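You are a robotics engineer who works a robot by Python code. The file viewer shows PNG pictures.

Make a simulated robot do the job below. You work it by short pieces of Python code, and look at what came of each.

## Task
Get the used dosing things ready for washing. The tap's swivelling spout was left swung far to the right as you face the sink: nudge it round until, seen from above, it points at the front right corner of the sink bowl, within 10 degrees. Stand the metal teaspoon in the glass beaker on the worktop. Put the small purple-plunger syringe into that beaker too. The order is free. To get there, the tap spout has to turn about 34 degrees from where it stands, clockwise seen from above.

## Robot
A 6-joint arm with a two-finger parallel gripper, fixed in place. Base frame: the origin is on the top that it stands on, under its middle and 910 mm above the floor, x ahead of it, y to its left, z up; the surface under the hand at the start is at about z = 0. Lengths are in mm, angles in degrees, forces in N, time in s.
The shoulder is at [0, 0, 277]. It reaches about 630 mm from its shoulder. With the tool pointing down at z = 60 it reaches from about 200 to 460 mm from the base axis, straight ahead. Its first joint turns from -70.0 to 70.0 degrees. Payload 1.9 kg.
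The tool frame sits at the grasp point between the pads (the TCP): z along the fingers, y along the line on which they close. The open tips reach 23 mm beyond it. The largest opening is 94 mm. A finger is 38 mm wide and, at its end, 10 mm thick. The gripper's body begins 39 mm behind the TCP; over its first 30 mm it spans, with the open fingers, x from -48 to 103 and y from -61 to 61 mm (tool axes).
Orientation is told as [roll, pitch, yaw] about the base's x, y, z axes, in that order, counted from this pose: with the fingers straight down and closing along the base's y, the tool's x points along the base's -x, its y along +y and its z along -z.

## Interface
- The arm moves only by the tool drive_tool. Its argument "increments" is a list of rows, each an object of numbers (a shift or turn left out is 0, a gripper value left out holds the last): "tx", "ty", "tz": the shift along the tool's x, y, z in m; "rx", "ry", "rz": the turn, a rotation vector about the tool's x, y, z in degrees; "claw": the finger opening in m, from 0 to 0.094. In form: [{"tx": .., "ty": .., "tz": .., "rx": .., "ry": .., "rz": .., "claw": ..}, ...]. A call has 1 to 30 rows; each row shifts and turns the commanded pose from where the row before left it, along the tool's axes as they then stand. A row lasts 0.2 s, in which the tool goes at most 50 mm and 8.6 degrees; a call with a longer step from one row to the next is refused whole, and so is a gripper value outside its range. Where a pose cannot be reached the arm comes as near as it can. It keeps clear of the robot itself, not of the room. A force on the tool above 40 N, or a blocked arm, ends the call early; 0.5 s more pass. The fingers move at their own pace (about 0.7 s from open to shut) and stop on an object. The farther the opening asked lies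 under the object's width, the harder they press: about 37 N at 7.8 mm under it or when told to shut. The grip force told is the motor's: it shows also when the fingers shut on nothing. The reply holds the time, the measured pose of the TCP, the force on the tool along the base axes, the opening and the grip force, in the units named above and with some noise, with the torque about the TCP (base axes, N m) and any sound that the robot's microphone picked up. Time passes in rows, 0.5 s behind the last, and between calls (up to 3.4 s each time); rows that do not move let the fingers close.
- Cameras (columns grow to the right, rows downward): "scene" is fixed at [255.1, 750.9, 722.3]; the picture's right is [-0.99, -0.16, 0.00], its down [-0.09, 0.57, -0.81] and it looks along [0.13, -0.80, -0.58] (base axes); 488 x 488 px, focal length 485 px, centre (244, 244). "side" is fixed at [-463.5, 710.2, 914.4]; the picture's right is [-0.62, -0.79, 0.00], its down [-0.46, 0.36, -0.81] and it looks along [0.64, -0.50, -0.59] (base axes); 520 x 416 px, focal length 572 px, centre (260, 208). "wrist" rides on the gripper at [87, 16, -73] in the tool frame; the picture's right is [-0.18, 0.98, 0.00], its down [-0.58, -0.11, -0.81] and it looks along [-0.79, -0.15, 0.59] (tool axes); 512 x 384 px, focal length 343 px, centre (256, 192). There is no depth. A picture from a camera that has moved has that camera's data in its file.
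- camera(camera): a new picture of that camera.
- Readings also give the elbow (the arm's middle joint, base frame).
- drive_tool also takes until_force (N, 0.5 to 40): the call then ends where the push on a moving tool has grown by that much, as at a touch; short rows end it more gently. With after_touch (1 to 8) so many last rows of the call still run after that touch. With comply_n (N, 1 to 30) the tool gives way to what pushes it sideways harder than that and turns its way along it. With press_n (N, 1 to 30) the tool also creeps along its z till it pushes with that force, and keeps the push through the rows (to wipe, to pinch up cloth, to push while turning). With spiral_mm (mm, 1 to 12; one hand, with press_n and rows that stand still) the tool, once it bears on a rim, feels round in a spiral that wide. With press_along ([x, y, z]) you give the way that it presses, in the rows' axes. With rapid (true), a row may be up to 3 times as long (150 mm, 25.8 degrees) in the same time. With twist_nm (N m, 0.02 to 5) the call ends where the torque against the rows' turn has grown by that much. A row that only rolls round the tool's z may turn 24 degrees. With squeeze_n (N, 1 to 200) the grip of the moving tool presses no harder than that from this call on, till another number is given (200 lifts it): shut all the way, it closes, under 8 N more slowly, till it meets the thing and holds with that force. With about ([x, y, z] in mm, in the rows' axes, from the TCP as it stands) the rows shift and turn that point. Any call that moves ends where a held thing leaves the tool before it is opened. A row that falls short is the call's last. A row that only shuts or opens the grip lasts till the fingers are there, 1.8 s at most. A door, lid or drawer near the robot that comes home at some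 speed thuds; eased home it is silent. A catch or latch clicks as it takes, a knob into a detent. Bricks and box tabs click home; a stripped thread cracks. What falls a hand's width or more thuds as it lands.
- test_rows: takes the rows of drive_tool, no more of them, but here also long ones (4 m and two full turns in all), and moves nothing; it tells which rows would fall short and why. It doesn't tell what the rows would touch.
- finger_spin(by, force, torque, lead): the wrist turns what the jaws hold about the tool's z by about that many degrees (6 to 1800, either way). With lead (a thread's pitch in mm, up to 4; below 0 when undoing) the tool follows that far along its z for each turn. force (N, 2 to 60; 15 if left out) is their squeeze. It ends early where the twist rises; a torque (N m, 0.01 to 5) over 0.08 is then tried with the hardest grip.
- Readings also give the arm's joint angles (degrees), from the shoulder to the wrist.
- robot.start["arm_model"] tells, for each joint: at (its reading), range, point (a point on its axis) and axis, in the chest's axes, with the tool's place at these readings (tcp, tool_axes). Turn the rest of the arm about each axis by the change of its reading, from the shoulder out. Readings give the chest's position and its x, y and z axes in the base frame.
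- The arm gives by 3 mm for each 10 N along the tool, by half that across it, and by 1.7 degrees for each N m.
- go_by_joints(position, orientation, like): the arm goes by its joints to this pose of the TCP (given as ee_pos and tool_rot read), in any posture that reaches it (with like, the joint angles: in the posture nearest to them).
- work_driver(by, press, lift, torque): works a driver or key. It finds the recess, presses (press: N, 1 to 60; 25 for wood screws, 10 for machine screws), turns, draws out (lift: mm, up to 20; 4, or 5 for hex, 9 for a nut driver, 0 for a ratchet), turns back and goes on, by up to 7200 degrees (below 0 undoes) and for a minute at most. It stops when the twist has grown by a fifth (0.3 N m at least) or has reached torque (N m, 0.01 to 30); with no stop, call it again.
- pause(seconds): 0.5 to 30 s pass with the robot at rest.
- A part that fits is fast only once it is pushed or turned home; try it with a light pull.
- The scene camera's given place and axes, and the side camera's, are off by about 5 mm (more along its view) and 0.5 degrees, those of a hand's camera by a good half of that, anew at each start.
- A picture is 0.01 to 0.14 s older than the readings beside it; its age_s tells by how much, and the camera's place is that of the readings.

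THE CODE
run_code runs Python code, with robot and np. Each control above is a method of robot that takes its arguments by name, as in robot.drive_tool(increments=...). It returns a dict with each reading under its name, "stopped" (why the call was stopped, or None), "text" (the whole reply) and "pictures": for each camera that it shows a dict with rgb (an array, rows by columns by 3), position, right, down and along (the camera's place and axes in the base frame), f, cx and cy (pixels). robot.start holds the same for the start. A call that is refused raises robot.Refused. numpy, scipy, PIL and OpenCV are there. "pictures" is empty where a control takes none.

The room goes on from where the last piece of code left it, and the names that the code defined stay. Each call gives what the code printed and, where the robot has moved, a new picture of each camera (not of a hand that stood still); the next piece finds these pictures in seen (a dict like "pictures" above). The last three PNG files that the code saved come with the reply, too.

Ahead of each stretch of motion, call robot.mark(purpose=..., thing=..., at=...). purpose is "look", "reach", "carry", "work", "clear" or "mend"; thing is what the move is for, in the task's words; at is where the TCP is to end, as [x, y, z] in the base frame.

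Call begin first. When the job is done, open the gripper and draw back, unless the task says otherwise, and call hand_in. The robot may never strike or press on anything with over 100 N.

Request:
begin()

```text
The code runs in /workdir/runs/start0.
time: 0.0
ee_pos: [281.2, -105.3, 345.3]
tool_rot: [0.1, 0.0, 0.0]
wrist_force: [0.1, -0.9, -0.1]
torque: [0.02, 0.02, -0.01]
finger_gap: 94.2
grip_force: 0.1
joint angles: [20.6, 16.5, 0.0, 81.6, -29.9, 98.3, -50.6]
elbow: [86.0, -33.0, 519.8]
chest position: [0.2, -0.3, 277.2]
chest axes: [[1.0, 0.0002, 0.0], [-0.0002, 1.0, 0.0], [0.0, 0.0, 1.0]]
at 0 s; pictures: scene, wrist, side
```

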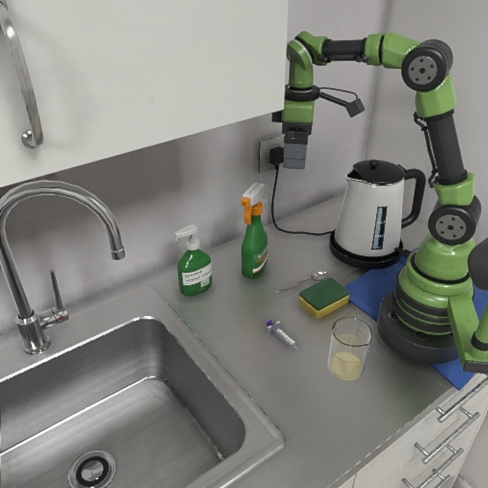

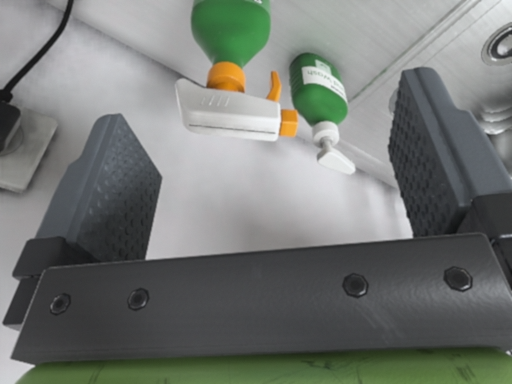

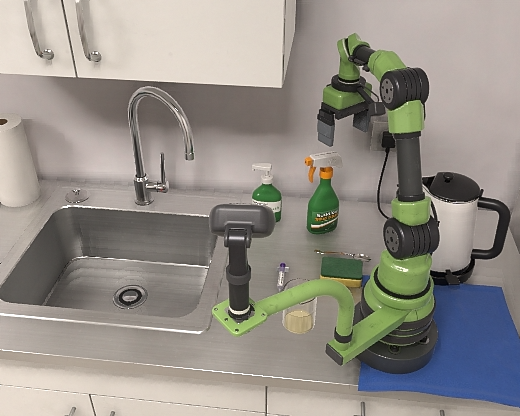

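```python
from PIL import Image
import json
S=robot.start
print({k:(v if k not in('pictures',) else None) for k,v in S.items()})
P=S['pictures']
for k,p in P.items():
    print(k,{a:(b if a!='rgb' else b.shape) for a,b in p.items()})
def crop(p,box,name,s=6):
    im=Image.fromarray(np.asarray(p['rgb']).astype(np.uint8)).crop(box)
    im=im.resize((im.width*s,im.height*s),Image.BICUBIC); im.save(name)
crop(P['scene'],(250,250,400,400),'a.png',7)
crop(P['side'],(255,230,385,345),'b.png',8)
crop(P['side'],(0,70,260,350),'c.png',4)
```

```text
{'stopped': None, 'text': 'time: 0.0\nee_pos: [281.2, -105.3, 345.3]\ntool_rot: [0.1, 0.0, 0.0]\nwrist_force: [0.1, -0.9, -0.1]\ntorque: [0.02, 0.02, -0.01]\nfinger_gap: 94.2\ngrip_force: 0.1\njoint angles: [20.6, 16.5, 0.0, 81.6, -29.9, 98.3, -50.6]\nelbow: [86.0, -33.0, 519.8]\nchest position: [0.2, -0.3, 277.2]\nchest axes: [[1.0, 0.0002, 0.0], [-0.0002, 1.0, 0.0], [0.0, 0.0, 1.0]]', 'time': 0.0, 'ee_pos': [281.2, -105.3, 345.3], 'tool_rot': [0.1, 0.0, 0.0], 'wrist_force': [0.1, -0.9, -0.1], 'torque': [0.02, 0.02, -0.01], 'finger_gap': 94.2, 'grip_force': 0.1, 'joint angles': [20.6, 16.5, 0.0, 81.6, -29.9, 98.3, -50.6], 'elbow': [86.0, -33.0, 519.8], 'chest position': [0.2, -0.3, 277.2], 'chest axes': [[1.0, 0.0002, 0.0], [-0.0002, 1.0, 0.0], [0.0, 0.0, 1.0]], 'pictures': None, 'arm_model': {'at': [20.56, 16.55, 0.0, 81.57, -29.89, 98.28, -50.59], 'range': [[-68.0, 68.0], [-84.0, 118.0], [0.0, 0.0], [2.0, 147.0], [-164.0, 164.0], [-164.0, 164.0], [-172.0, 172.0]], 'point': [[0.0, 0.0, -107.0], [0.0, 0.0, 0.0], [20.6, -7.7, 74.1], [90.5, -34.0, 240.0], [153.8, -57.7, 255.0], [281.4, -105.5, 235.5], [281.5, -105.4, 175.5]], 'axis': [[0.0, 0.0, -1.0], [0.3512, 0.9363, 0.0], [0.0, 0.0, 0.0], [0.3512, 0.9363, 0.0], [0.9269, -0.3477, -0.1412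], [0.6702, 0.5504, -0.4979], [0.0018, 0.002, -1.0]], 'slides': [False, False, False, False, False, False, False], 'tcp': [281.7, -105.2, 68.5], 'tool_axes': [[-1.0, 0.0005, -0.0018], [0.0005, 1.0, 0.002], [0.0018, 0.002, -1.0]]}}
scene {'position': array([255.1, 750.9, 722.3]), 'right': array([-0.9873, -0.1588,  0.    ]), 'down': array([-0.0921,  0.5724, -0.8148]), 'along': array([ 0.1294, -0.8044, -0.5798]), 'f': 485.2, 'cx': 244.0, 'cy': 244.0, 'age_s': 0.02, 'rgb': (488, 488, 3)}
wrist {'position': array([193.4, -88.7, 418.7]), 'right': array([0.1853, 0.9826, 0.0024]), 'down': array([ 0.5799, -0.1114,  0.807 ]), 'along': array([ 0.7933, -0.1481, -0.5905]), 'f': 342.6, 'cx': 256.0, 'cy': 192.0, 'age_s': 0.019, 'rgb': (384, 512, 3)}
side {'position': array([-463.5,  710.2,  914.4]), 'right': array([-0.6182, -0.786 ,  0.    ]), 'down': array([-0.4613,  0.3628, -0.8097]), 'along': array([ 0.6365, -0.5005, -0.5868]), 'f': 571.5, 'cx': 260.0, 'cy': 208.0, 'age_s': 0.023, 'rgb': (416, 520, 3)}
at 0 s; pictures: a.png, b.png, c.png
```

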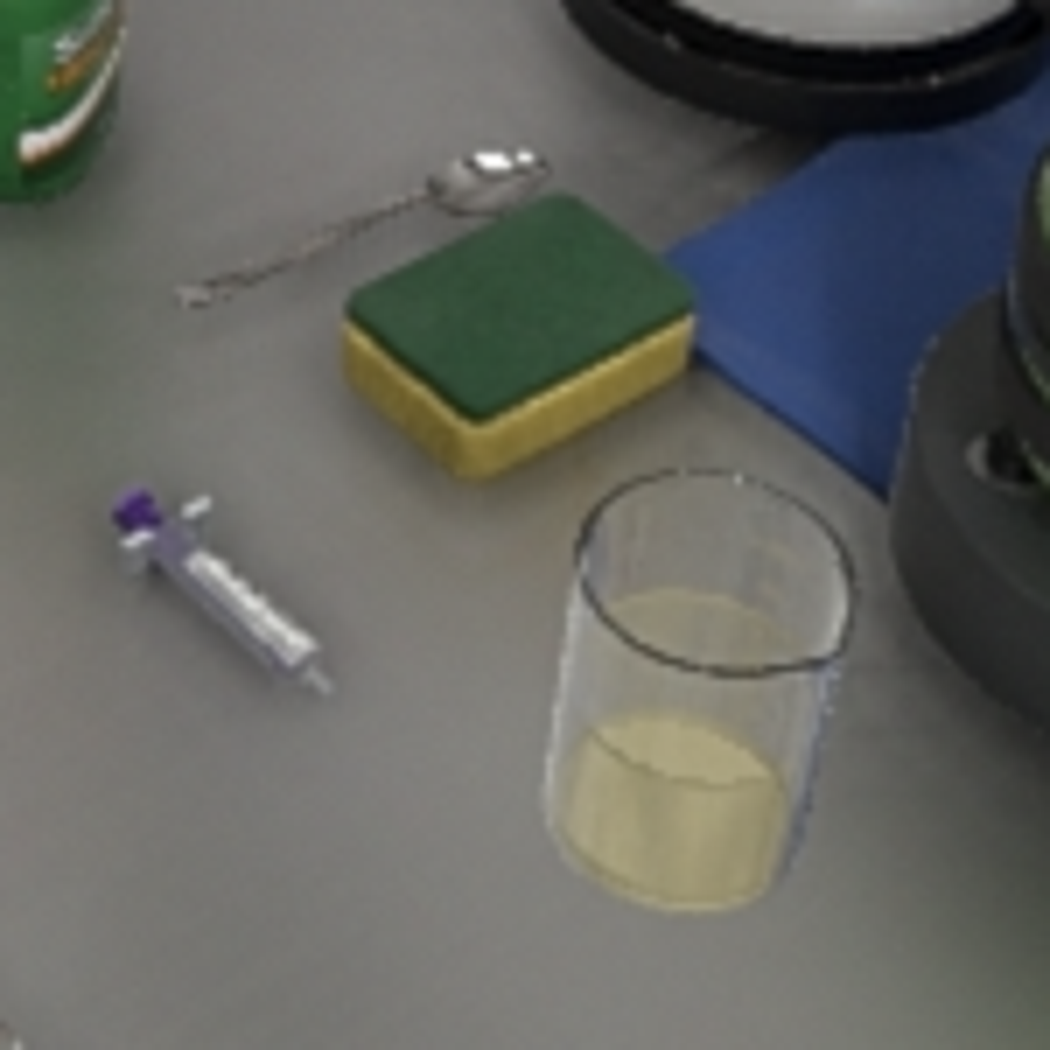

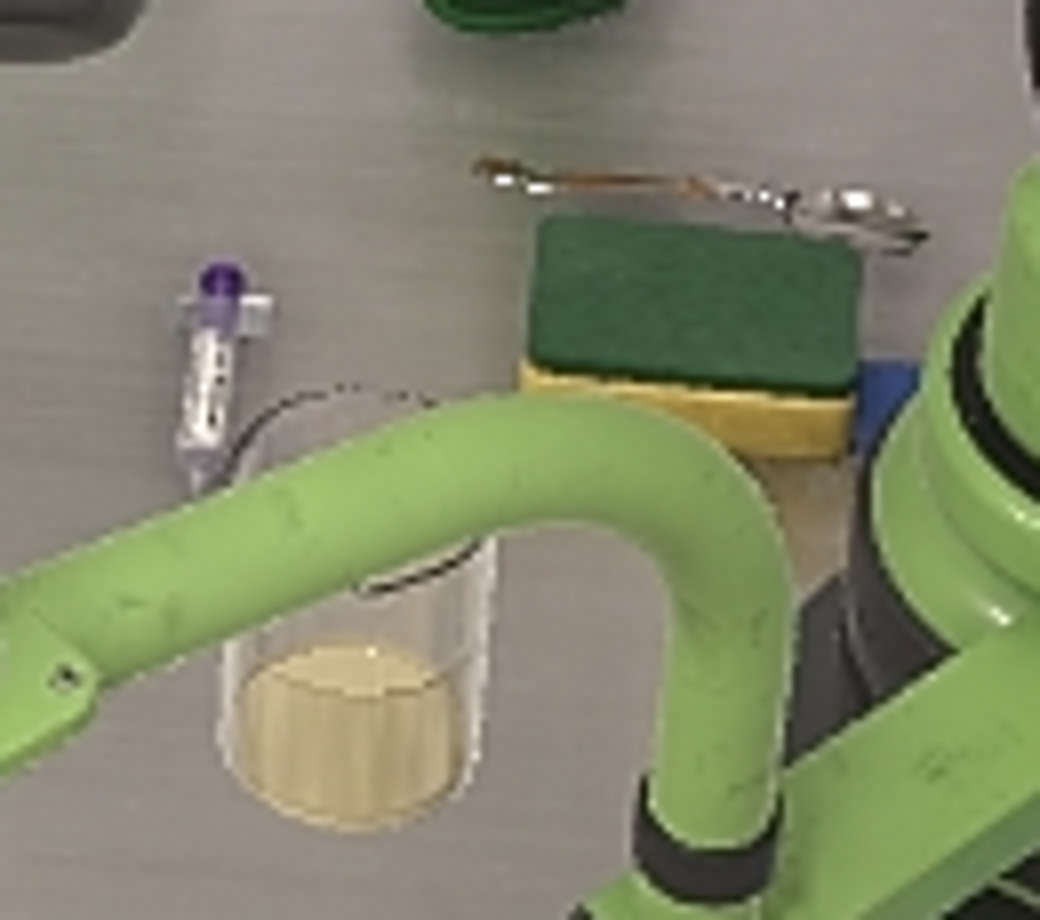

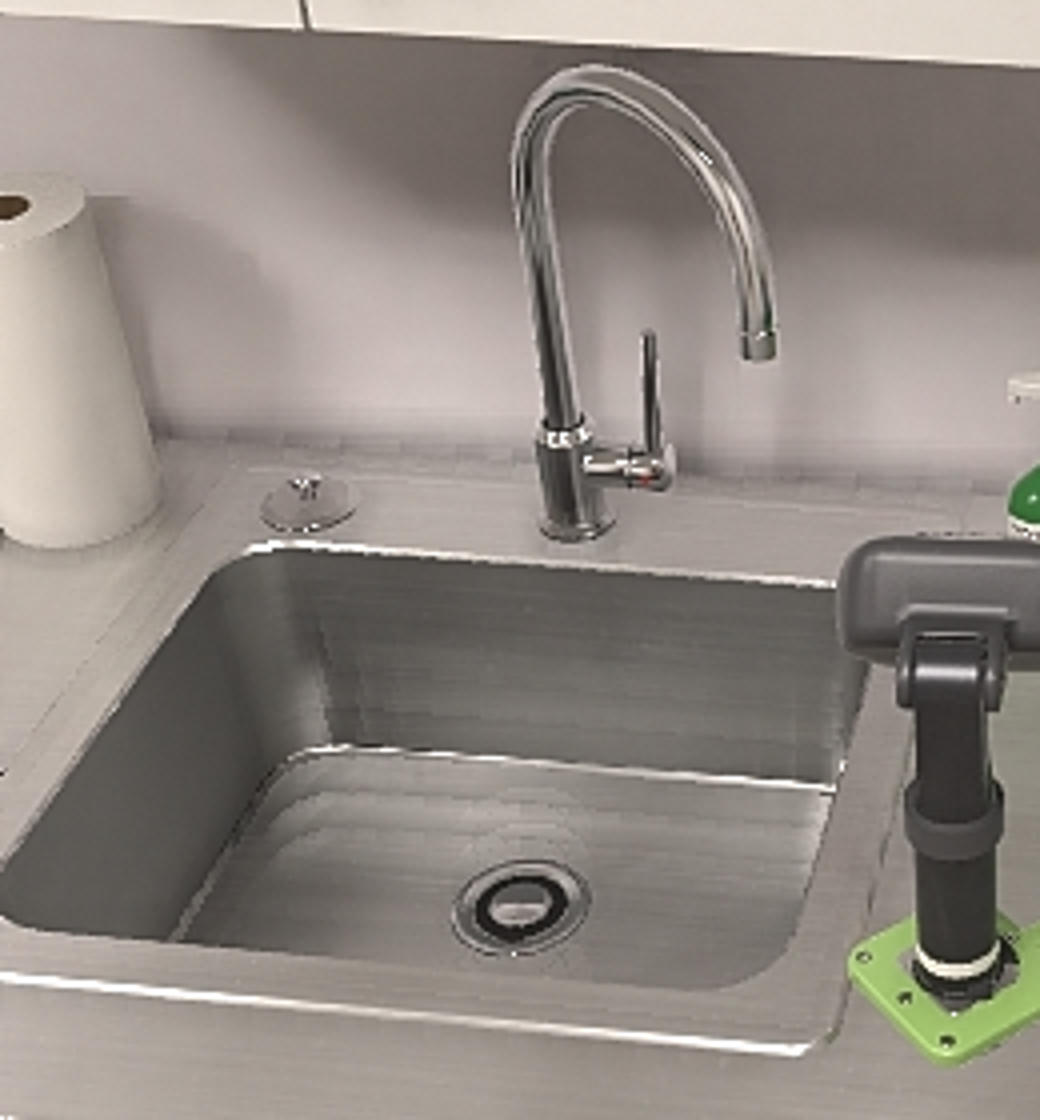

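```python
def avg(cam,n=8):
    ps=[robot.camera(camera=cam)['pictures'][cam] for i in range(n)]
    p=dict(ps[-1]); p['rgb']=np.mean([np.asarray(q['rgb'],float) for q in ps],0)
    return p
A={c:avg(c) for c in ('scene','side')}
from PIL import ImageDraw
def crop(p,box,name,s=6,grid=10,pts=None,gain=1):
    im=Image.fromarray(np.clip(np.asarray(p['rgb'],float)*gain,0,255).astype(np.uint8)).crop(box)
    im=im.resize((im.width*s,im.height*s),Image.BICUBIC)
    d=ImageDraw.Draw(im)
    if grid:
        for x in range(-(-box[0]//grid)*grid,box[2],grid):
            d.line([((x-box[0])*s,0),((x-box[0])*s,8)],fill='red'); d.text(((x-box[0])*s+2,8),str(x),fill='red')
        for y in range(-(-box[1]//grid)*grid,box[3],grid):
            d.line([(0,(y-box[1])*s),(8,(y-box[1])*s)],fill='red'); d.text((10,(y-box[1])*s-4),str(y),fill='red')
    if pts is not None:
        for q in pts:
            u,v=proj(p,q); x=(u-box[0])*s;y=(v-box[1])*s
            d.ellipse([x-1.5,y-1.5,x+1.5,y+1.5],fill='red')
    im.save(name)
def ray(p,u,v):
    d=np.array(p['along'])+np.array(p['right'])*(u-p['cx'])/p['f']+np.array(p['down'])*(v-p['cy'])/p['f']
    return np.array(p['position'],float),d/np.linalg.norm(d)
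def onz(p,u,v,z=0):
    o,d=ray(p,u,v); return o+d*(z-o[2])/d[2]
def proj(p,X):
    r=np.array(X,float)-p['position']; z=r@p['along']
    return np.array([p['cx']+p['f']*(r@p['right'])/z,p['cy']+p['f']*(r@p['down'])/z])
def tri(*obs):
    M=np.zeros((3,3));b=np.zeros(3);R=[]
    for p,u,v in obs:
        o,d=ray(p,u,v);N=np.eye(3)-np.outer(d,d);M+=N;b+=N@o;R.append((N,o))
    X=np.linalg.solve(M,b); return X.round(1),[round(float(np.linalg.norm(N@(X-o))),1) for N,o in R]
np.set_printoptions(suppress=True,precision=2)
crop(A['scene'],(0,170,170,370),'a.png',5)
crop(A['scene'],(90,270,310,488),'b.png',5)
crop(A['side'],(180,190,450,380),'c.png',4)
```

```text
at 0 s; pictures: a.png, b.png, c.png
```

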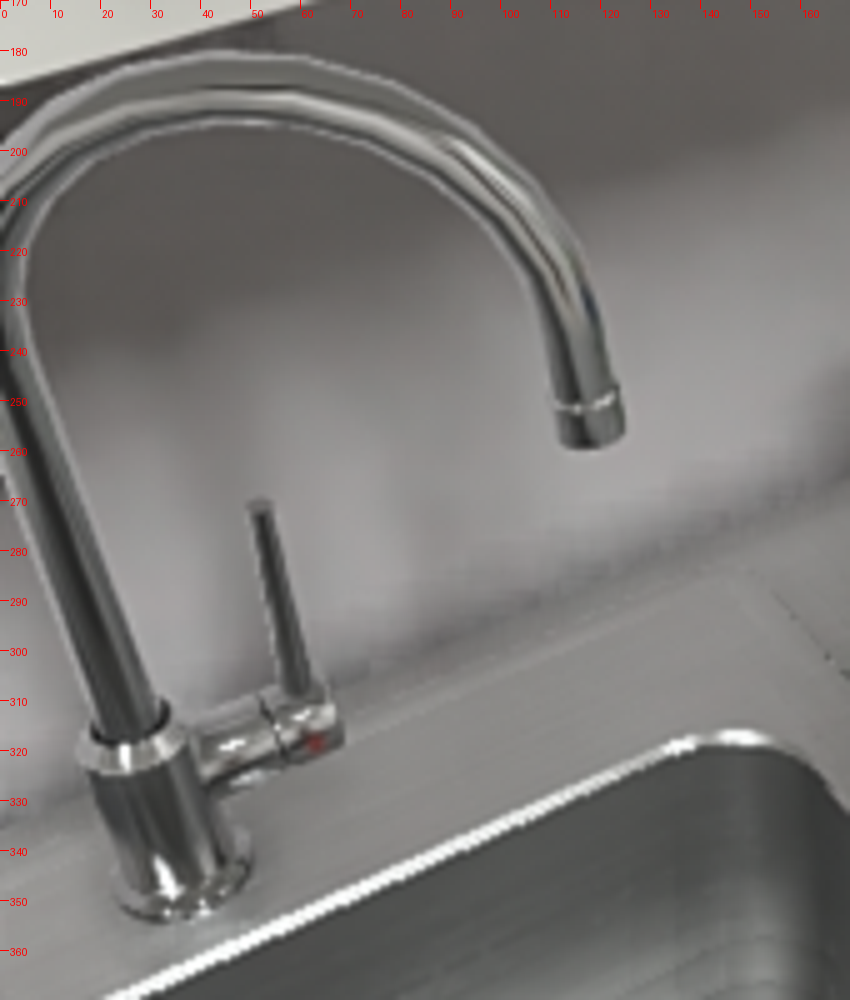

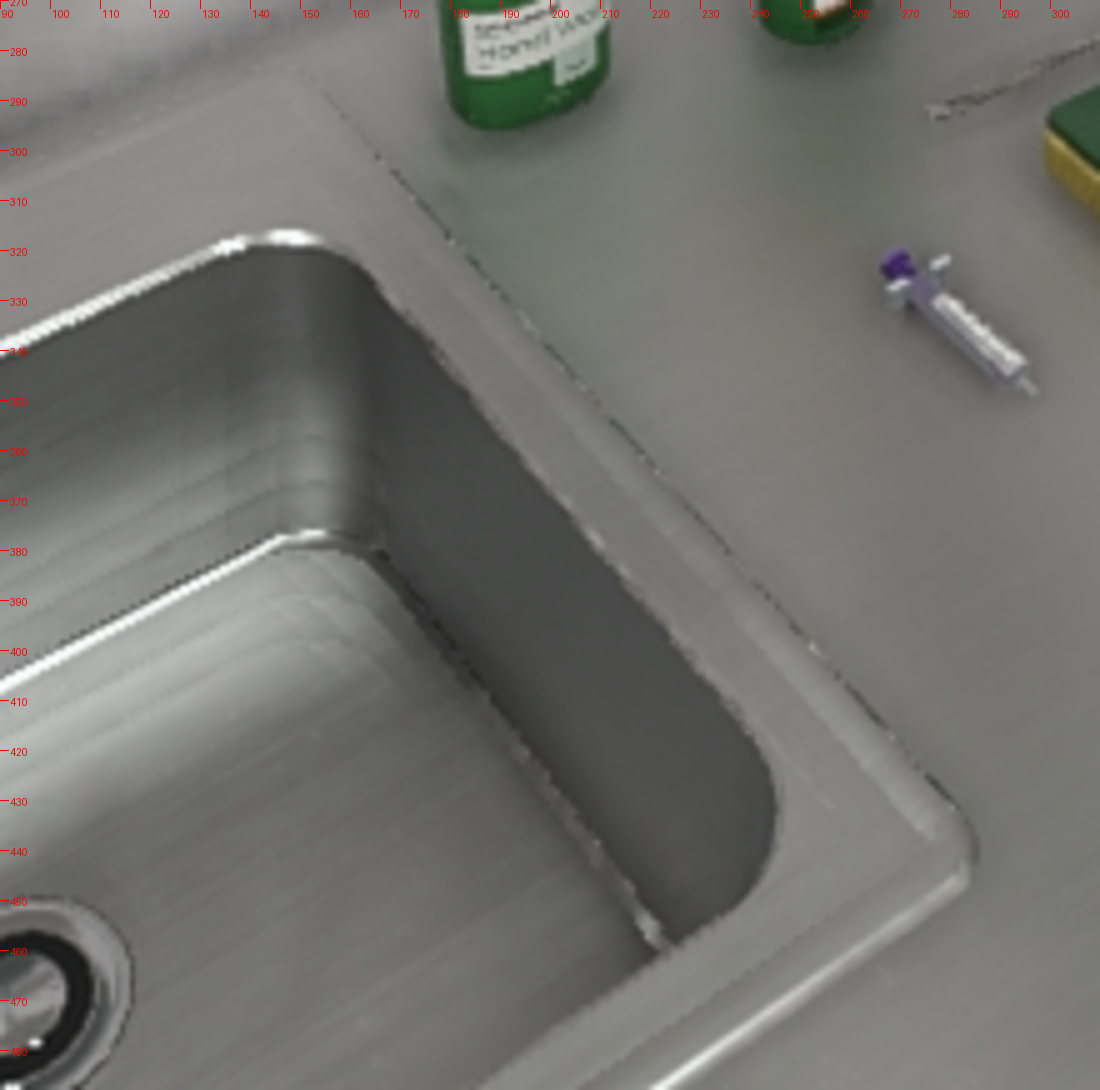

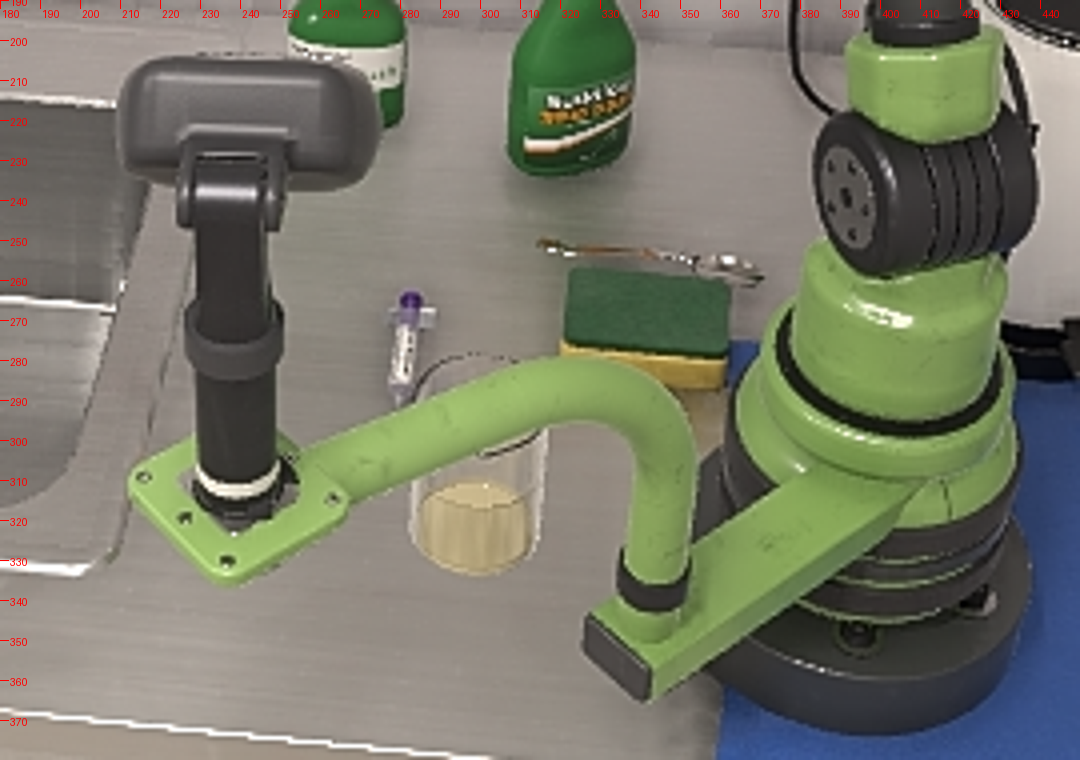

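```python
sc,sd=A['scene'],A['side']
def T(n,a,b): print(n,tri((sc,*a),(sd,*b)),onz(sc,*a),onz(sd,*b))
T('spout tip',(118.3,255),(758/4,70+347/4))
T('tap base',(36.5,344.5),(577/4,70+522/4))
T('tap collar',(26,314),(564/4,70+425/4))
T('lever top',(52,271),(648/4,70+332/4))
T('plunger',(250+137/7,250+511/7),(255+222/8,230+280/8))
T('syr barrel end',(250+300/7,250+660/7),(255+200/8,230+450/8))
T('spoon handle',(250+177/7,250+298/7),(255+476/8,230+168/8))
T('spoon tip',(250+550/7,250+163/7),(255+928/8,230+237/8))
T('spoon neck',(250+430/7,250+195/7),(255+788/8,230+205/8))
T('beaker rim',(250+715/7,250+572/7),(255+360/8,230+490/8))
T('beaker bot',(250+675/7,250+810/7),(255+350/8,230+735/8))
T('drain',(92,469),(520/4,70+908/4))
T('sponge c1',(250+345/7,250+308/7),(255+540/8,230+217/8))
T('sponge c2',(250+478/7,250+425/7),(255+527/8,230+365/8))
T('sponge c3',(250+700/7,250+300/7),(255+855/8,230+392/8))
T('sponge c4',(250+562/7,250+190/7),(255+862/8,230+245/8))
for uv in [(170,331),(200,368),(232,408),(241,420),(245,432),(240,448),(222,461),(190,484),(100,336),(30,367)]: print(uv,onz(sc,*uv,2))
for uv in [(40,928),(400,962),(700,990),(765,975),(795,935),(835,790),(300,548),(800,585),(100,735)]: print(uv,onz(sd,uv[0]/4,70+uv[1]/4,2))
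crop(sc,(380,200,488,400),'a.png',5)
crop(sc,(160,10,460,300),'b.png',3,20)
crop(sd,(230,0,480,250),'c.png',4,20)
```

```text
spout tip (array([586.5, 102. , 201.3]), [2.9, 2.9]) [ 717.61 -154.92    0.  ] [877.59 -65.29   0.  ]
tap base (array([773.9, 150.4, -10.9]), [3.8, 3.8]) [768.96 154.66   0.  ] [754.95 160.98   0.  ]
tap collar (array([773.9, 149.4,  70.9]), [4.6, 4.6]) [834.83  77.16   0.  ] [871.19 107.72   0.  ]
lever top (array([724.9, 104. , 148.8]), [2.9, 2.9]) [850.1  -69.11   0.  ] [950.49  -9.7    0.  ]
plunger (array([317.3,  24.4,  -2.7]), [4.1, 4.1]) [318.33  21.4    0.  ] [311.63  31.34   0.  ]
syr barrel end (array([264.7,  76.7,  -2.3]), [4.3, 4.3]) [265.67  73.13   0.  ] [259.6   83.27   0.  ]
spoon handle (array([315.9, -79. ,  -9.7]), [5.7, 5.7]) [316.83 -76.21   0.  ] [302.83 -63.64   0.  ]
spoon tip (array([ 198.6, -156.6,   -0.1]), [5.4, 5.4]) [ 199.69 -164.96    0.  ] [ 194.32 -149.4    -0.  ]
spoon neck (array([ 237.6, -136.4,   -2.8]), [5.5, 5.5]) [ 238.95 -141.43    0.  ] [ 230.98 -126.75    0.  ]
beaker rim (array([160.2, 111.7,  84. ]), [5.2, 5.2]) [148.51  19.44   0.  ] [219.02  58.    -0.  ]
beaker bot (array([159.3, 111. ,  -7.8]), [5.0, 5.0]) [161.03 111.37   0.  ] [150.88 121.69  -0.  ]
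drain (array([ 626.9,  295.3, -183.2]), [6.4, 6.4]) [553.77 381.91   0.  ] [441.14 370.03   0.  ]
sponge c1 (array([262. , -52.5,  18.8]), [4.0, 4.0]) [263.17 -79.94   0.  ] [273.76 -63.32   0.  ]
sponge c2 (array([219. ,  -7.6,  16.4]), [4.7, 4.7]) [219.16 -32.14   0.  ] [227.8 -14.9   0. ]
sponge c3 (array([152.5, -73.8,  17.2]), [5.2, 5.2]) [ 150.8  -101.93    0.  ] [160.37 -82.01   0.  ]
sponge c4 (array([ 195.9, -122.2,   16.8]), [5.1, 5.1]) [ 195.46 -151.09    0.  ] [ 204.13 -130.99    0.  ]
(170, 331) [516.53  78.58   2.  ]
(200, 368) [433.7  162.52   2.  ]
(232, 408) [358.43 239.65   2.  ]
(241, 420) [339.11 260.65   2.  ]
(245, 432) [328.84 282.01   2.  ]
(240, 448) [332.27 311.69   2.  ]
(222, 461) [356.54 338.04   2.  ]
(190, 484) [397.08 381.83   2.  ]
(100, 336) [652.33 114.53   2.  ]
(30, 367) [751.12 211.14   2.  ]
(40, 928) [589.66 587.28   2.  ]
(400, 962) [442.44 441.75   2.  ]
(700, 990) [323.61 323.95   2.  ]
(765, 975) [311.27 290.54   2.  ]
(795, 935) [326.41 261.26   2.  ]
(835, 790) [411.94 176.92   2.  ]
(300, 548) [841.74 325.69   2.  ]
(800, 585) [595.64  80.97   2.  ]
(100, 735) [731.96 502.61   2.  ]
at 0 s; pictures: a.png, b.png, c.png
```

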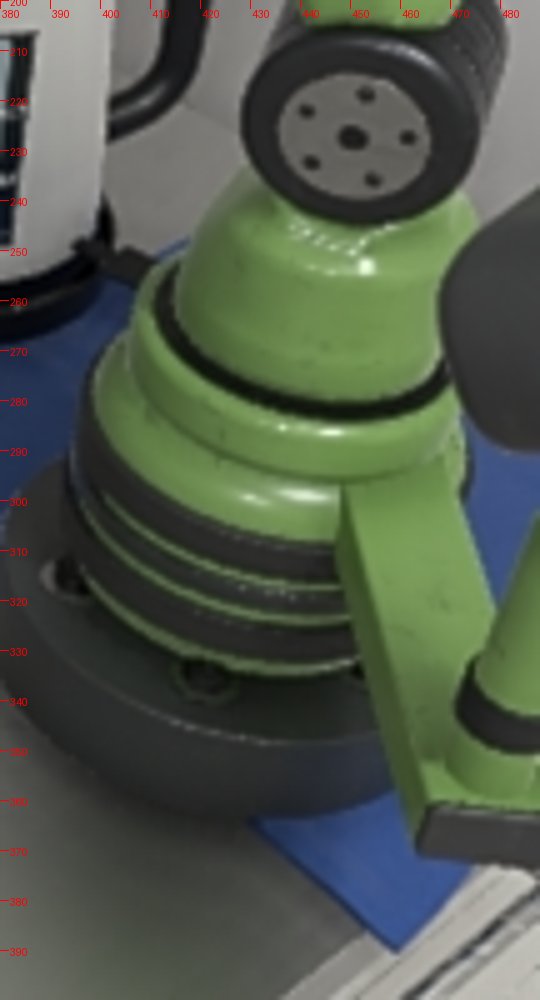

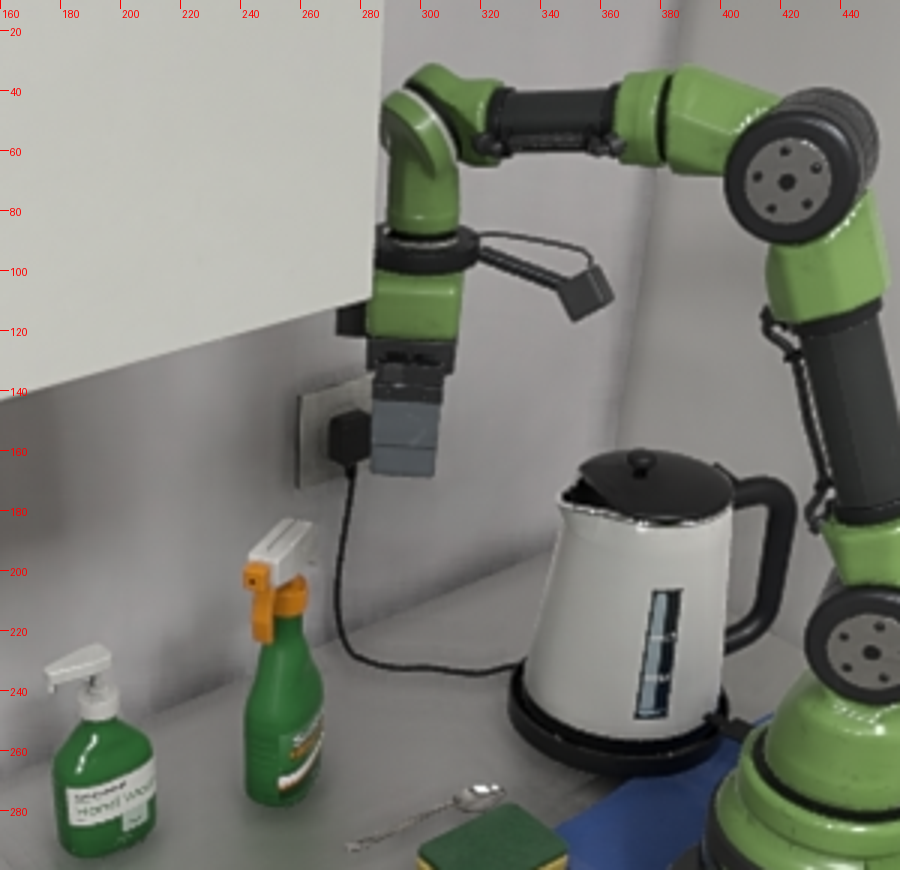

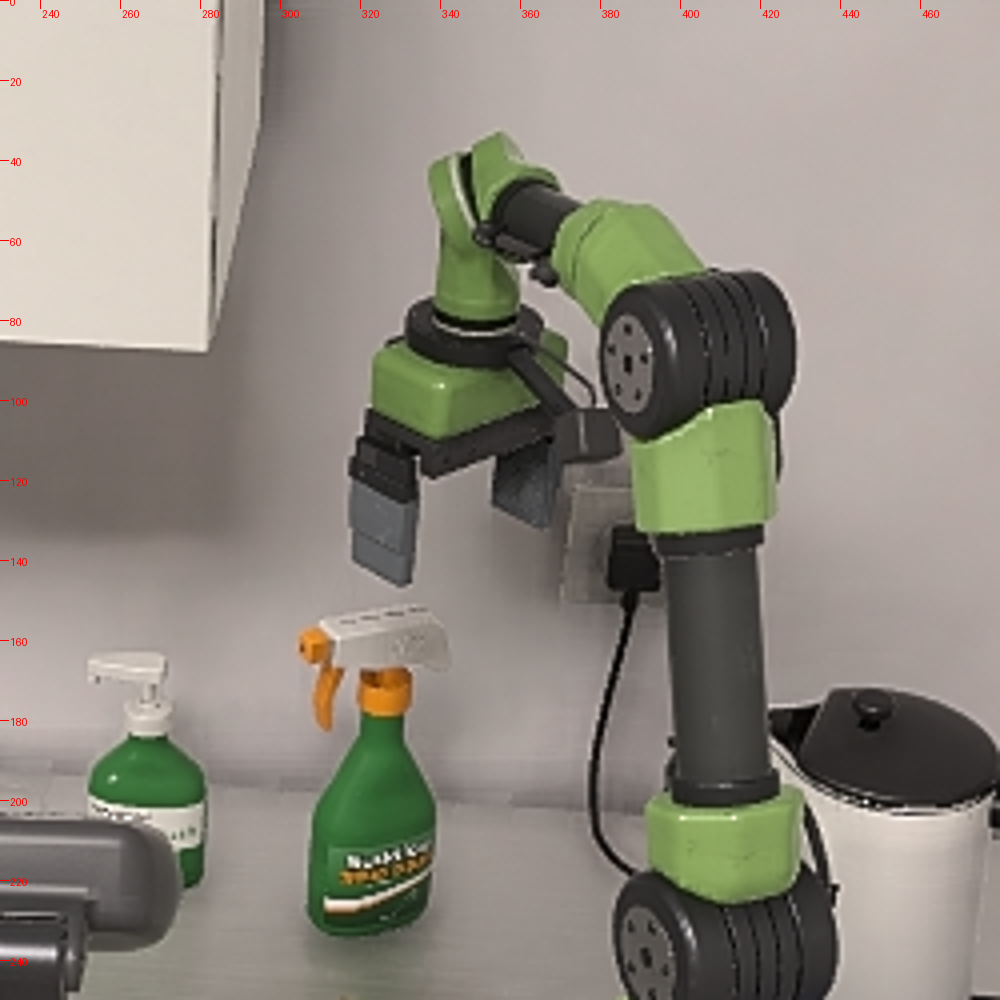

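```python
from scipy.optimize import least_squares
from scipy.spatial.transform import Rotation as Rot
def adj(p,x):
    q=dict(p); R=Rot.from_rotvec(np.radians(x[3:6])).as_matrix()
    q['position']=np.array(p['position'])+x[:3]
    for k in('right','down','along'): q[k]=R@np.array(p[k])
    return q
ax=np.array([0.3512,0.9363,0])
# name, scene uv, side uv, prior pt, sigma matrix
def W(s): return np.diag(1/np.array(s,float))
Wax=np.array([ax/100,np.cross(ax,[0,0,1])/1.5,np.array([0,0,1])/1.5])
F=W([1e4]*3)
pts=[('tipA',(284,167.7),(318.5,141.3),(300.2,-48.3,322.3),W([1.5]*3)),
('tipB',(304.7,169),(331,146.8),(262.2,-48.3,322.3),W([1.5]*3)),
('sh',(450.6,227.6),(391.5,239.3),np.array([0,0,277])+45*ax,Wax*1.5),
('el',(422.3,70.7),(387,90.8),np.array([90.5,-34,517.2])+45*ax,Wax/2),
('spout',(118.3,255),(189.5,156.75),(586,102,201),F),
('tapbase',(36.5,344.5),(577/4,70+522/4),(770,150,4),W([1e4,1e4,3])),
('lever',(52,271),(162,153),(725,104,149),F),
('plunger',(250+137/7,250+511/7),(255+222/8,230+280/8),(317,24,7),W([1e4,1e4,2])),
('barrel',(250+300/7,250+660/7),(255+200/8,230+450/8),(264,76,7),W([1e4,1e4,3])),
('sph',(250+177/7,250+298/7),(255+476/8,230+168/8),(316,-79,3),W([1e4,1e4,3])),
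('spt',(250+550/7,250+163/7),(255+928/8,230+237/8),(198,-156,7),W([1e4,1e4,4])),
('drain',(92,469),(130,297),(627,295,-183),F),
('c2',(250+478/7,250+425/7),(255+527/8,230+365/8),(219,-7,16),F),
('c3',(250+700/7,250+300/7),(255+855/8,230+392/8),(152,-73,16),F),
('mastend',(380+428/5,200+802/5),(180+585/4,190+612/4),(20,220,160),F),
('cloth',(380+398/5,200+953/5),(358.5,390.5),(0,100,1),W([1e4,1e4,2])),
]
def res(x):
    a=adj(A['scene'],x[:6]);b=adj(A['side'],x[6:12]);r=[x[:3]/5,x[3:6]/.4,x[6:9]/5,x[9:12]/.4]
    for i,(n,u,v,p0,w) in enumerate(pts):
        X=x[12+3*i:15+3*i]; r+=[(proj(a,X)-u)/.6,(proj(b,X)-v)/.6,w@(X-np.array(p0))]
    return np.concatenate(r)
x0=np.concatenate([np.zeros(12)]+[np.array(p[3],float) for p in pts])
sol=least_squares(res,x0,loss='soft_l1');x=sol.x;print(x[:12])
XC=x[:12].copy()
sc=adj(A['scene'],x[:6]);sd=adj(A['side'],x[6:12])
for i,p in enumerate(pts):
    X=x[12+3*i:15+3*i];print(p[0],X,proj(sc,X)-p[1],proj(sd,X)-p[2])
T('cab corner',(284,109),(281.7,88))
T('beaker rim',(250+715/7,250+572/7),(255+360/8,230+490/8))
T('tap collar',(26,314),(564/4,70+425/4))
T('spray nozzle',(160+252/3,10+577/3),(230+305/4,647/4))
T('spray neck',(160+290/3,10+598/3),(230+385/4,692/4))
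T('soap neck',(160+98/3,10+705/3),(230+150/4,720/4))
T('kettle knob',(160+642/3,10+461/3),(230+872/4,706/4))
T('kettle spout',(160+560/3,10+498/3),(230+772/4,712/4))
crop(sc,(265,260,355,325),'a.png',12,5)
crop(sd,(300,235,390,295),'b.png',12,5)
crop(sc,(255,305,385,390),'c.png',9,5)
```

```text
[-6.47  2.04  2.28  0.21 -0.1  -0.29  1.23  0.27 -0.9  -0.2  -0.09  0.  ]
tipA [300.17 -48.3  321.77] [0.17 0.3 ] [-0.04 -0.97]
tipB [262.67 -48.56 322.51] [ 0.16 -0.02] [-0.1   0.12]
sh [ 14.03  37.88 276.92] [-0.05 -0.06] [-0.03 -0.02]
el [102.75  -3.46 516.63] [ 0.04 -0.11] [-0.03  0.1 ]
spout [575.12 109.04 209.66] [-0.04 -0.23] [-0.08  0.33]
tapbase [759.38 157.88   2.41] [ 0.16 -0.02] [-0.24 -0.22]
lever [712.06 110.78 157.98] [-0.03 -0.16] [-0.06  0.23]
plunger [309.07  32.93   7.41] [-0.12 -0.2 ] [-0.01  0.38]
barrel [257.13  84.78   7.8 ] [-0.1  -0.17] [-0.02  0.29]
sph [306.86 -67.97   2.25] [0.11 0.19] [ 0.01 -0.32]
spt [ 191.13 -145.32   10.32] [-0.16  0.05] [0.13 0.13]
drain [ 616.15  299.87 -168.58] [0.03 0.66] [ 0.47 -1.23]
c2 [211.49   2.2   27.14] [-0.02 -0.14] [-0.06  0.14]
c3 [145.56 -62.77  28.06] [-0.   -0.02] [-0.01  0.02]
mastend [ -9.05 205.86 144.71] [0.02 0.2 ] [ 0.11 -0.2 ]
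cloth [-47.14 144.72   1.47] [-0.09 -0.03] [0.03 0.13]
cab corner (array([297.8,  60.2, 471.3]), [0.1, 0.1]) [  389.47 -1229.76     0.  ] [1107.23 -632.27    0.  ]
beaker rim (array([153.7, 120.1,  93.6]), [0.5, 0.5]) [139.67  25.34   0.  ] [223.53  53.4    0.  ]
tap collar (array([760.9, 155.5,  81.3]), [1.2, 1.2]) [826.77  78.3    0.  ] [878.64 102.75   0.  ]
spray nozzle (array([381.5, -93.7, 214.3]), [0.8, 0.8]) [ 437.8  -451.45    0.  ] [ 638.79 -338.74    0.  ]
spray neck (array([ 361.7, -143.4,  171.4]), [1.1, 1.1]) [ 396.17 -418.47    0.  ] [ 553.5 -342.4    0. ]
soap neck (array([488.3, -62.7, 119. ]), [0.8, 0.8]) [ 534.84 -221.51    0.  ] [ 631.8  -179.79    0.  ]
kettle knob (array([ 114. , -269. ,  237.1]), [0.5, 0.5]) [  48.57 -764.46    0.  ] [ 316.79 -613.64    0.  ]
kettle spout (array([ 171. , -262.3,  206.1]), [1.3, 1.3]) [ 139.85 -662.05    0.  ] [ 357.23 -548.57    0.  ]
at 0 s; pictures: a.png, b.png, c.png
```

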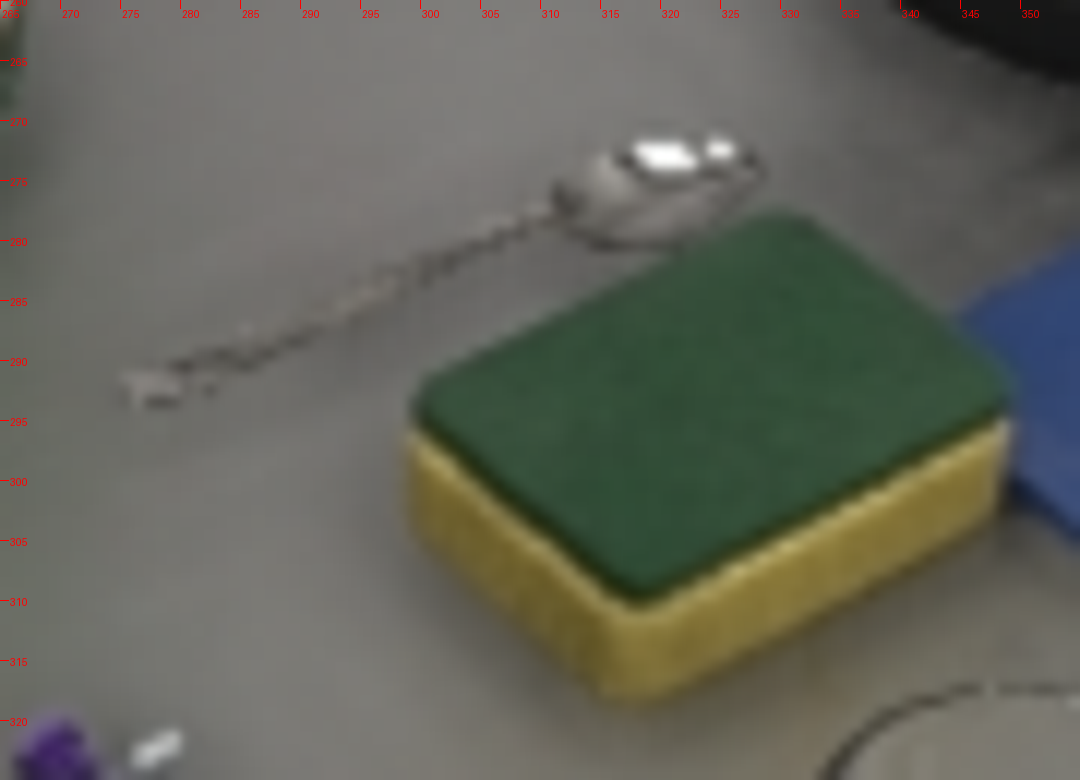

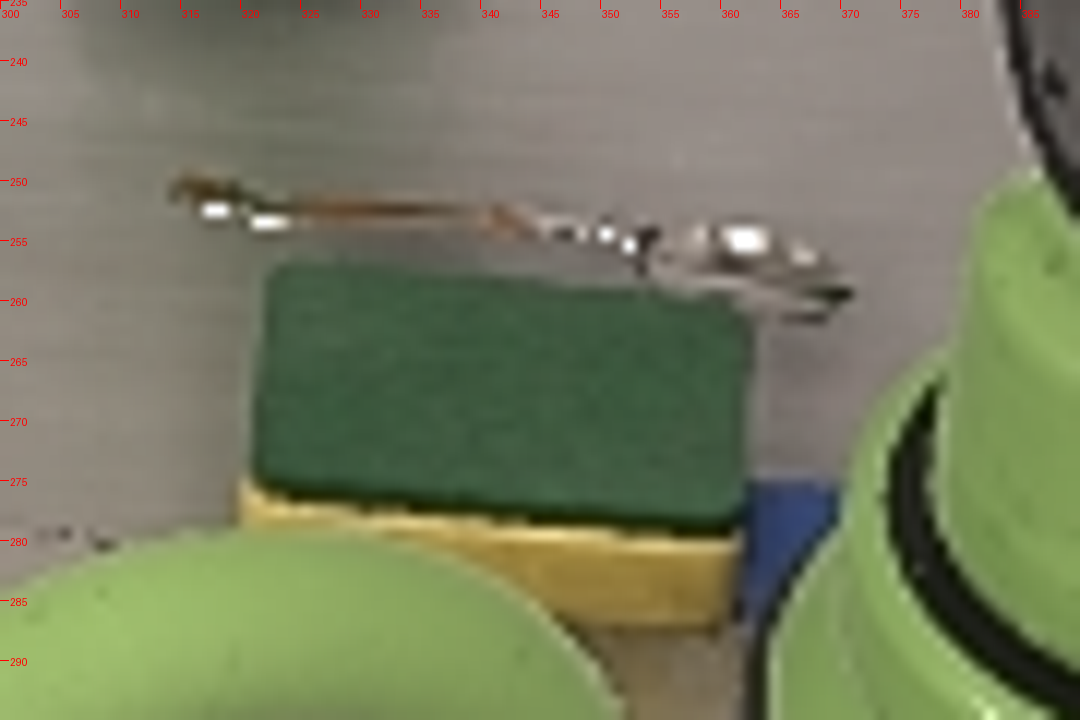

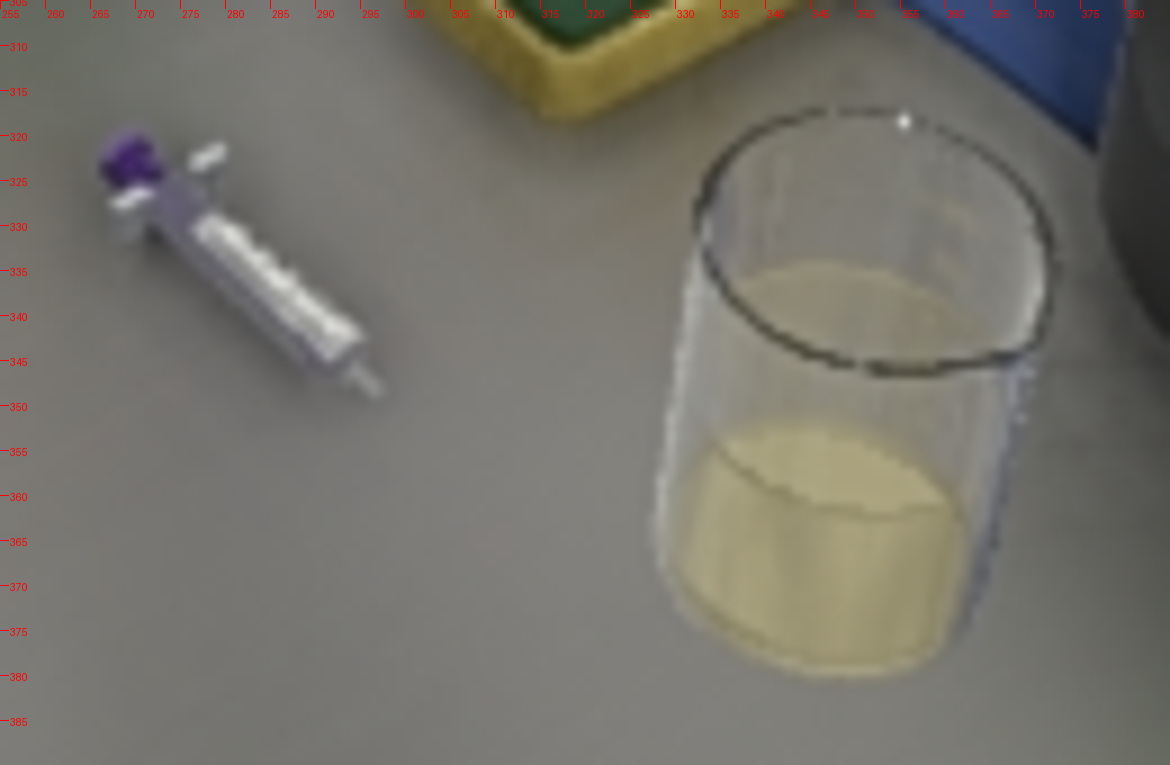

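```python
AM=S['arm_model']; CH=np.array([0,0,277.0])
JI=[0,1,3,4,5,6]
def fk(q):
    R=np.eye(3);t=np.zeros(3);fr=[]
    for k,i in enumerate(JI):
        a=np.array(AM['axis'][i]);a=a/np.linalg.norm(a);p=np.array(AM['point'][i])+CH
        Ri=Rot.from_rotvec(a*np.radians(q[k]-AM['at'][i])).as_matrix()
        t=t+R@(p-Ri@p);R=R@Ri;fr.append((R.copy(),t.copy()))
    return R@(np.array(AM['tcp'])+CH)+t,R@np.array(AM['tool_axes']).T,fr
R0=np.diag([-1.,1,-1])
def rpy(r): return Rot.from_euler('xyz',r,degrees=True).as_matrix()@R0
def torpy(R): return Rot.from_matrix(R@R0).as_euler('xyz',degrees=True)
def ori(yaw,tilt): return rpy([0,-tilt,yaw])   # tilt>0: tool z swings toward azimuth yaw
LO=np.array([AM['range'][i][0] for i in JI]);HI=np.array([AM['range'][i][1] for i in JI])
def ik(p,R,q0):
    def f(q):
        a,B,_=fk(q);return np.concatenate([a-p,200*Rot.from_matrix(B@R.T).as_rotvec()])
    s=least_squares(f,np.clip(q0,LO+.01,HI-.01),bounds=(LO,HI));return s.x,np.linalg.norm(s.fun)
Q0=np.array([AM['at'][i] for i in JI])
def circ(c,r,z,n=40): return [np.array([c[0]+r*np.cos(a),c[1]+r*np.sin(a),z]) for a in np.linspace(0,2*np.pi,n,endpoint=False)]
# beaker rim fit
rs=[(255+a/9,305+b/9) for a,b in [(697,220),(712,175),(760,128),(860,108),(950,135),(1020,190),(1053,265),(1035,345),(920,373),(820,357),(750,317),(710,265)]]
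rd=[(255+a/8,230+b/8) for a,b in [(232,465),(260,420),(305,395),(350,387),(430,403),(475,548),(420,580),(370,592)]]
def f(x): return [np.linalg.norm(onz(p,*uv,x[2])[:2]-x[:2])-x[3] for p,L in((sc,rs),(sd,rd)) for uv in L]
s=least_squares(f,[153,120,94,34]);print('beaker',s.x,s.fun);BK=s.x
# sink edges
def line(P):
    P=np.array(P)[:,:2];c=P.mean(0);d=np.linalg.svd(P-c)[2][0];return c,d
r=[onz(sc,*uv,2) for uv in[(170,331),(200,368),(232,408)]]+[onz(sd,a/4,70+b/4,2) for a,b in[(795,935),(835,790)]]
fr=[onz(sc,*uv,2) for uv in[(222,461),(190,484)]]+[onz(sd,a/4,70+b/4,2) for a,b in[(40,928),(400,962),(700,990)]]
(c1,d1),(c2,d2)=line(r),line(fr);t=np.linalg.solve(np.c_[d1,-d2],c2-c1);COR=c1+t[0]*d1
TAP=np.array([760,157.]);ang=lambda v:np.degrees(np.arctan2(v[1],v[0]))%360
print('corner',COR,d1,d2,ang(COR-TAP),'round corner',ang(onz(sc,244.5,438,2)[:2]-TAP),'spout',ang(np.array([575.1,109])-TAP))
for n,uv in [('plate',(240,316)),('head',(242,220)),('bend',(338,292))]:
    o,d=ray(sd,*uv);print(n,o+d*(-25-o[0])/d[0])
def box(x,y,z,st=8):
    g=[np.linspace(a,b,max(2,int(abs(b-a)/st)+2)) for a,b in(x,y,z)]
    G=np.array(np.meshgrid(*g)).reshape(3,-1).T
    return G[sum(np.isclose(G[:,i],g[i][0])|np.isclose(G[:,i],g[i][-1]) for i in range(3))>=1]
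def edges(x,y,z):
    G=box(x,y,z,4);return G[sum((np.isclose(G[:,i],v[0])|np.isclose(G[:,i],v[1])).astype(int) for i,v in enumerate((x,y,z)))>=2]
p0=np.array(S['ee_pos']);R=rpy(S['tool_rot'])
E=np.vstack([edges((-19,19),(47,57),(-20,23)),edges((-26,26),(-61,61),(-55,-39)),edges((-26,26),(-55,55),(-92,-55)),edges((72,108),(0,34),(-93,-57))])@R.T+p0
def ell(c,a,b,az,z):
    u=np.array([np.cos(np.radians(az)),np.sin(np.radians(az))]);v=np.array([-u[1],u[0]])
    return [np.r_[np.array(c)+a*np.cos(t)*u+b*np.sin(t)*v,z] for t in np.linspace(0,2*np.pi,40)]
O=list(E)+ell((361,-143),45,27,68,5)+ell((361,-143),45,27,68,85)+circ(BK,BK[3],BK[2])+circ(BK,BK[3],0)
crop(sc,(220,70,390,390),'a.png',4,20,O);crop(sd,(270,70,400,345),'b.png',4,20,O)
```

```text
beaker [153.28 119.29  94.21  35.56] [-0.34 -0.81  0.27  1.16 -0.5  -1.83 -1.53  2.33 -0.19 -0.21 -0.31 -0.72
 -1.19 -0.19  0.86  1.37  0.62 -0.9   0.01  2.11]
corner [298.77 292.46] [-0.71  0.71] [0.71 0.7 ] 163.63328125608683 round corner 162.34421199518235 spout 194.55273536165555
plate [-25.   399.44 349.82]
head [-25.   392.83 507.36]
bend [-25.   208.87 280.16]
at 0 s; pictures: a.png, b.png
```

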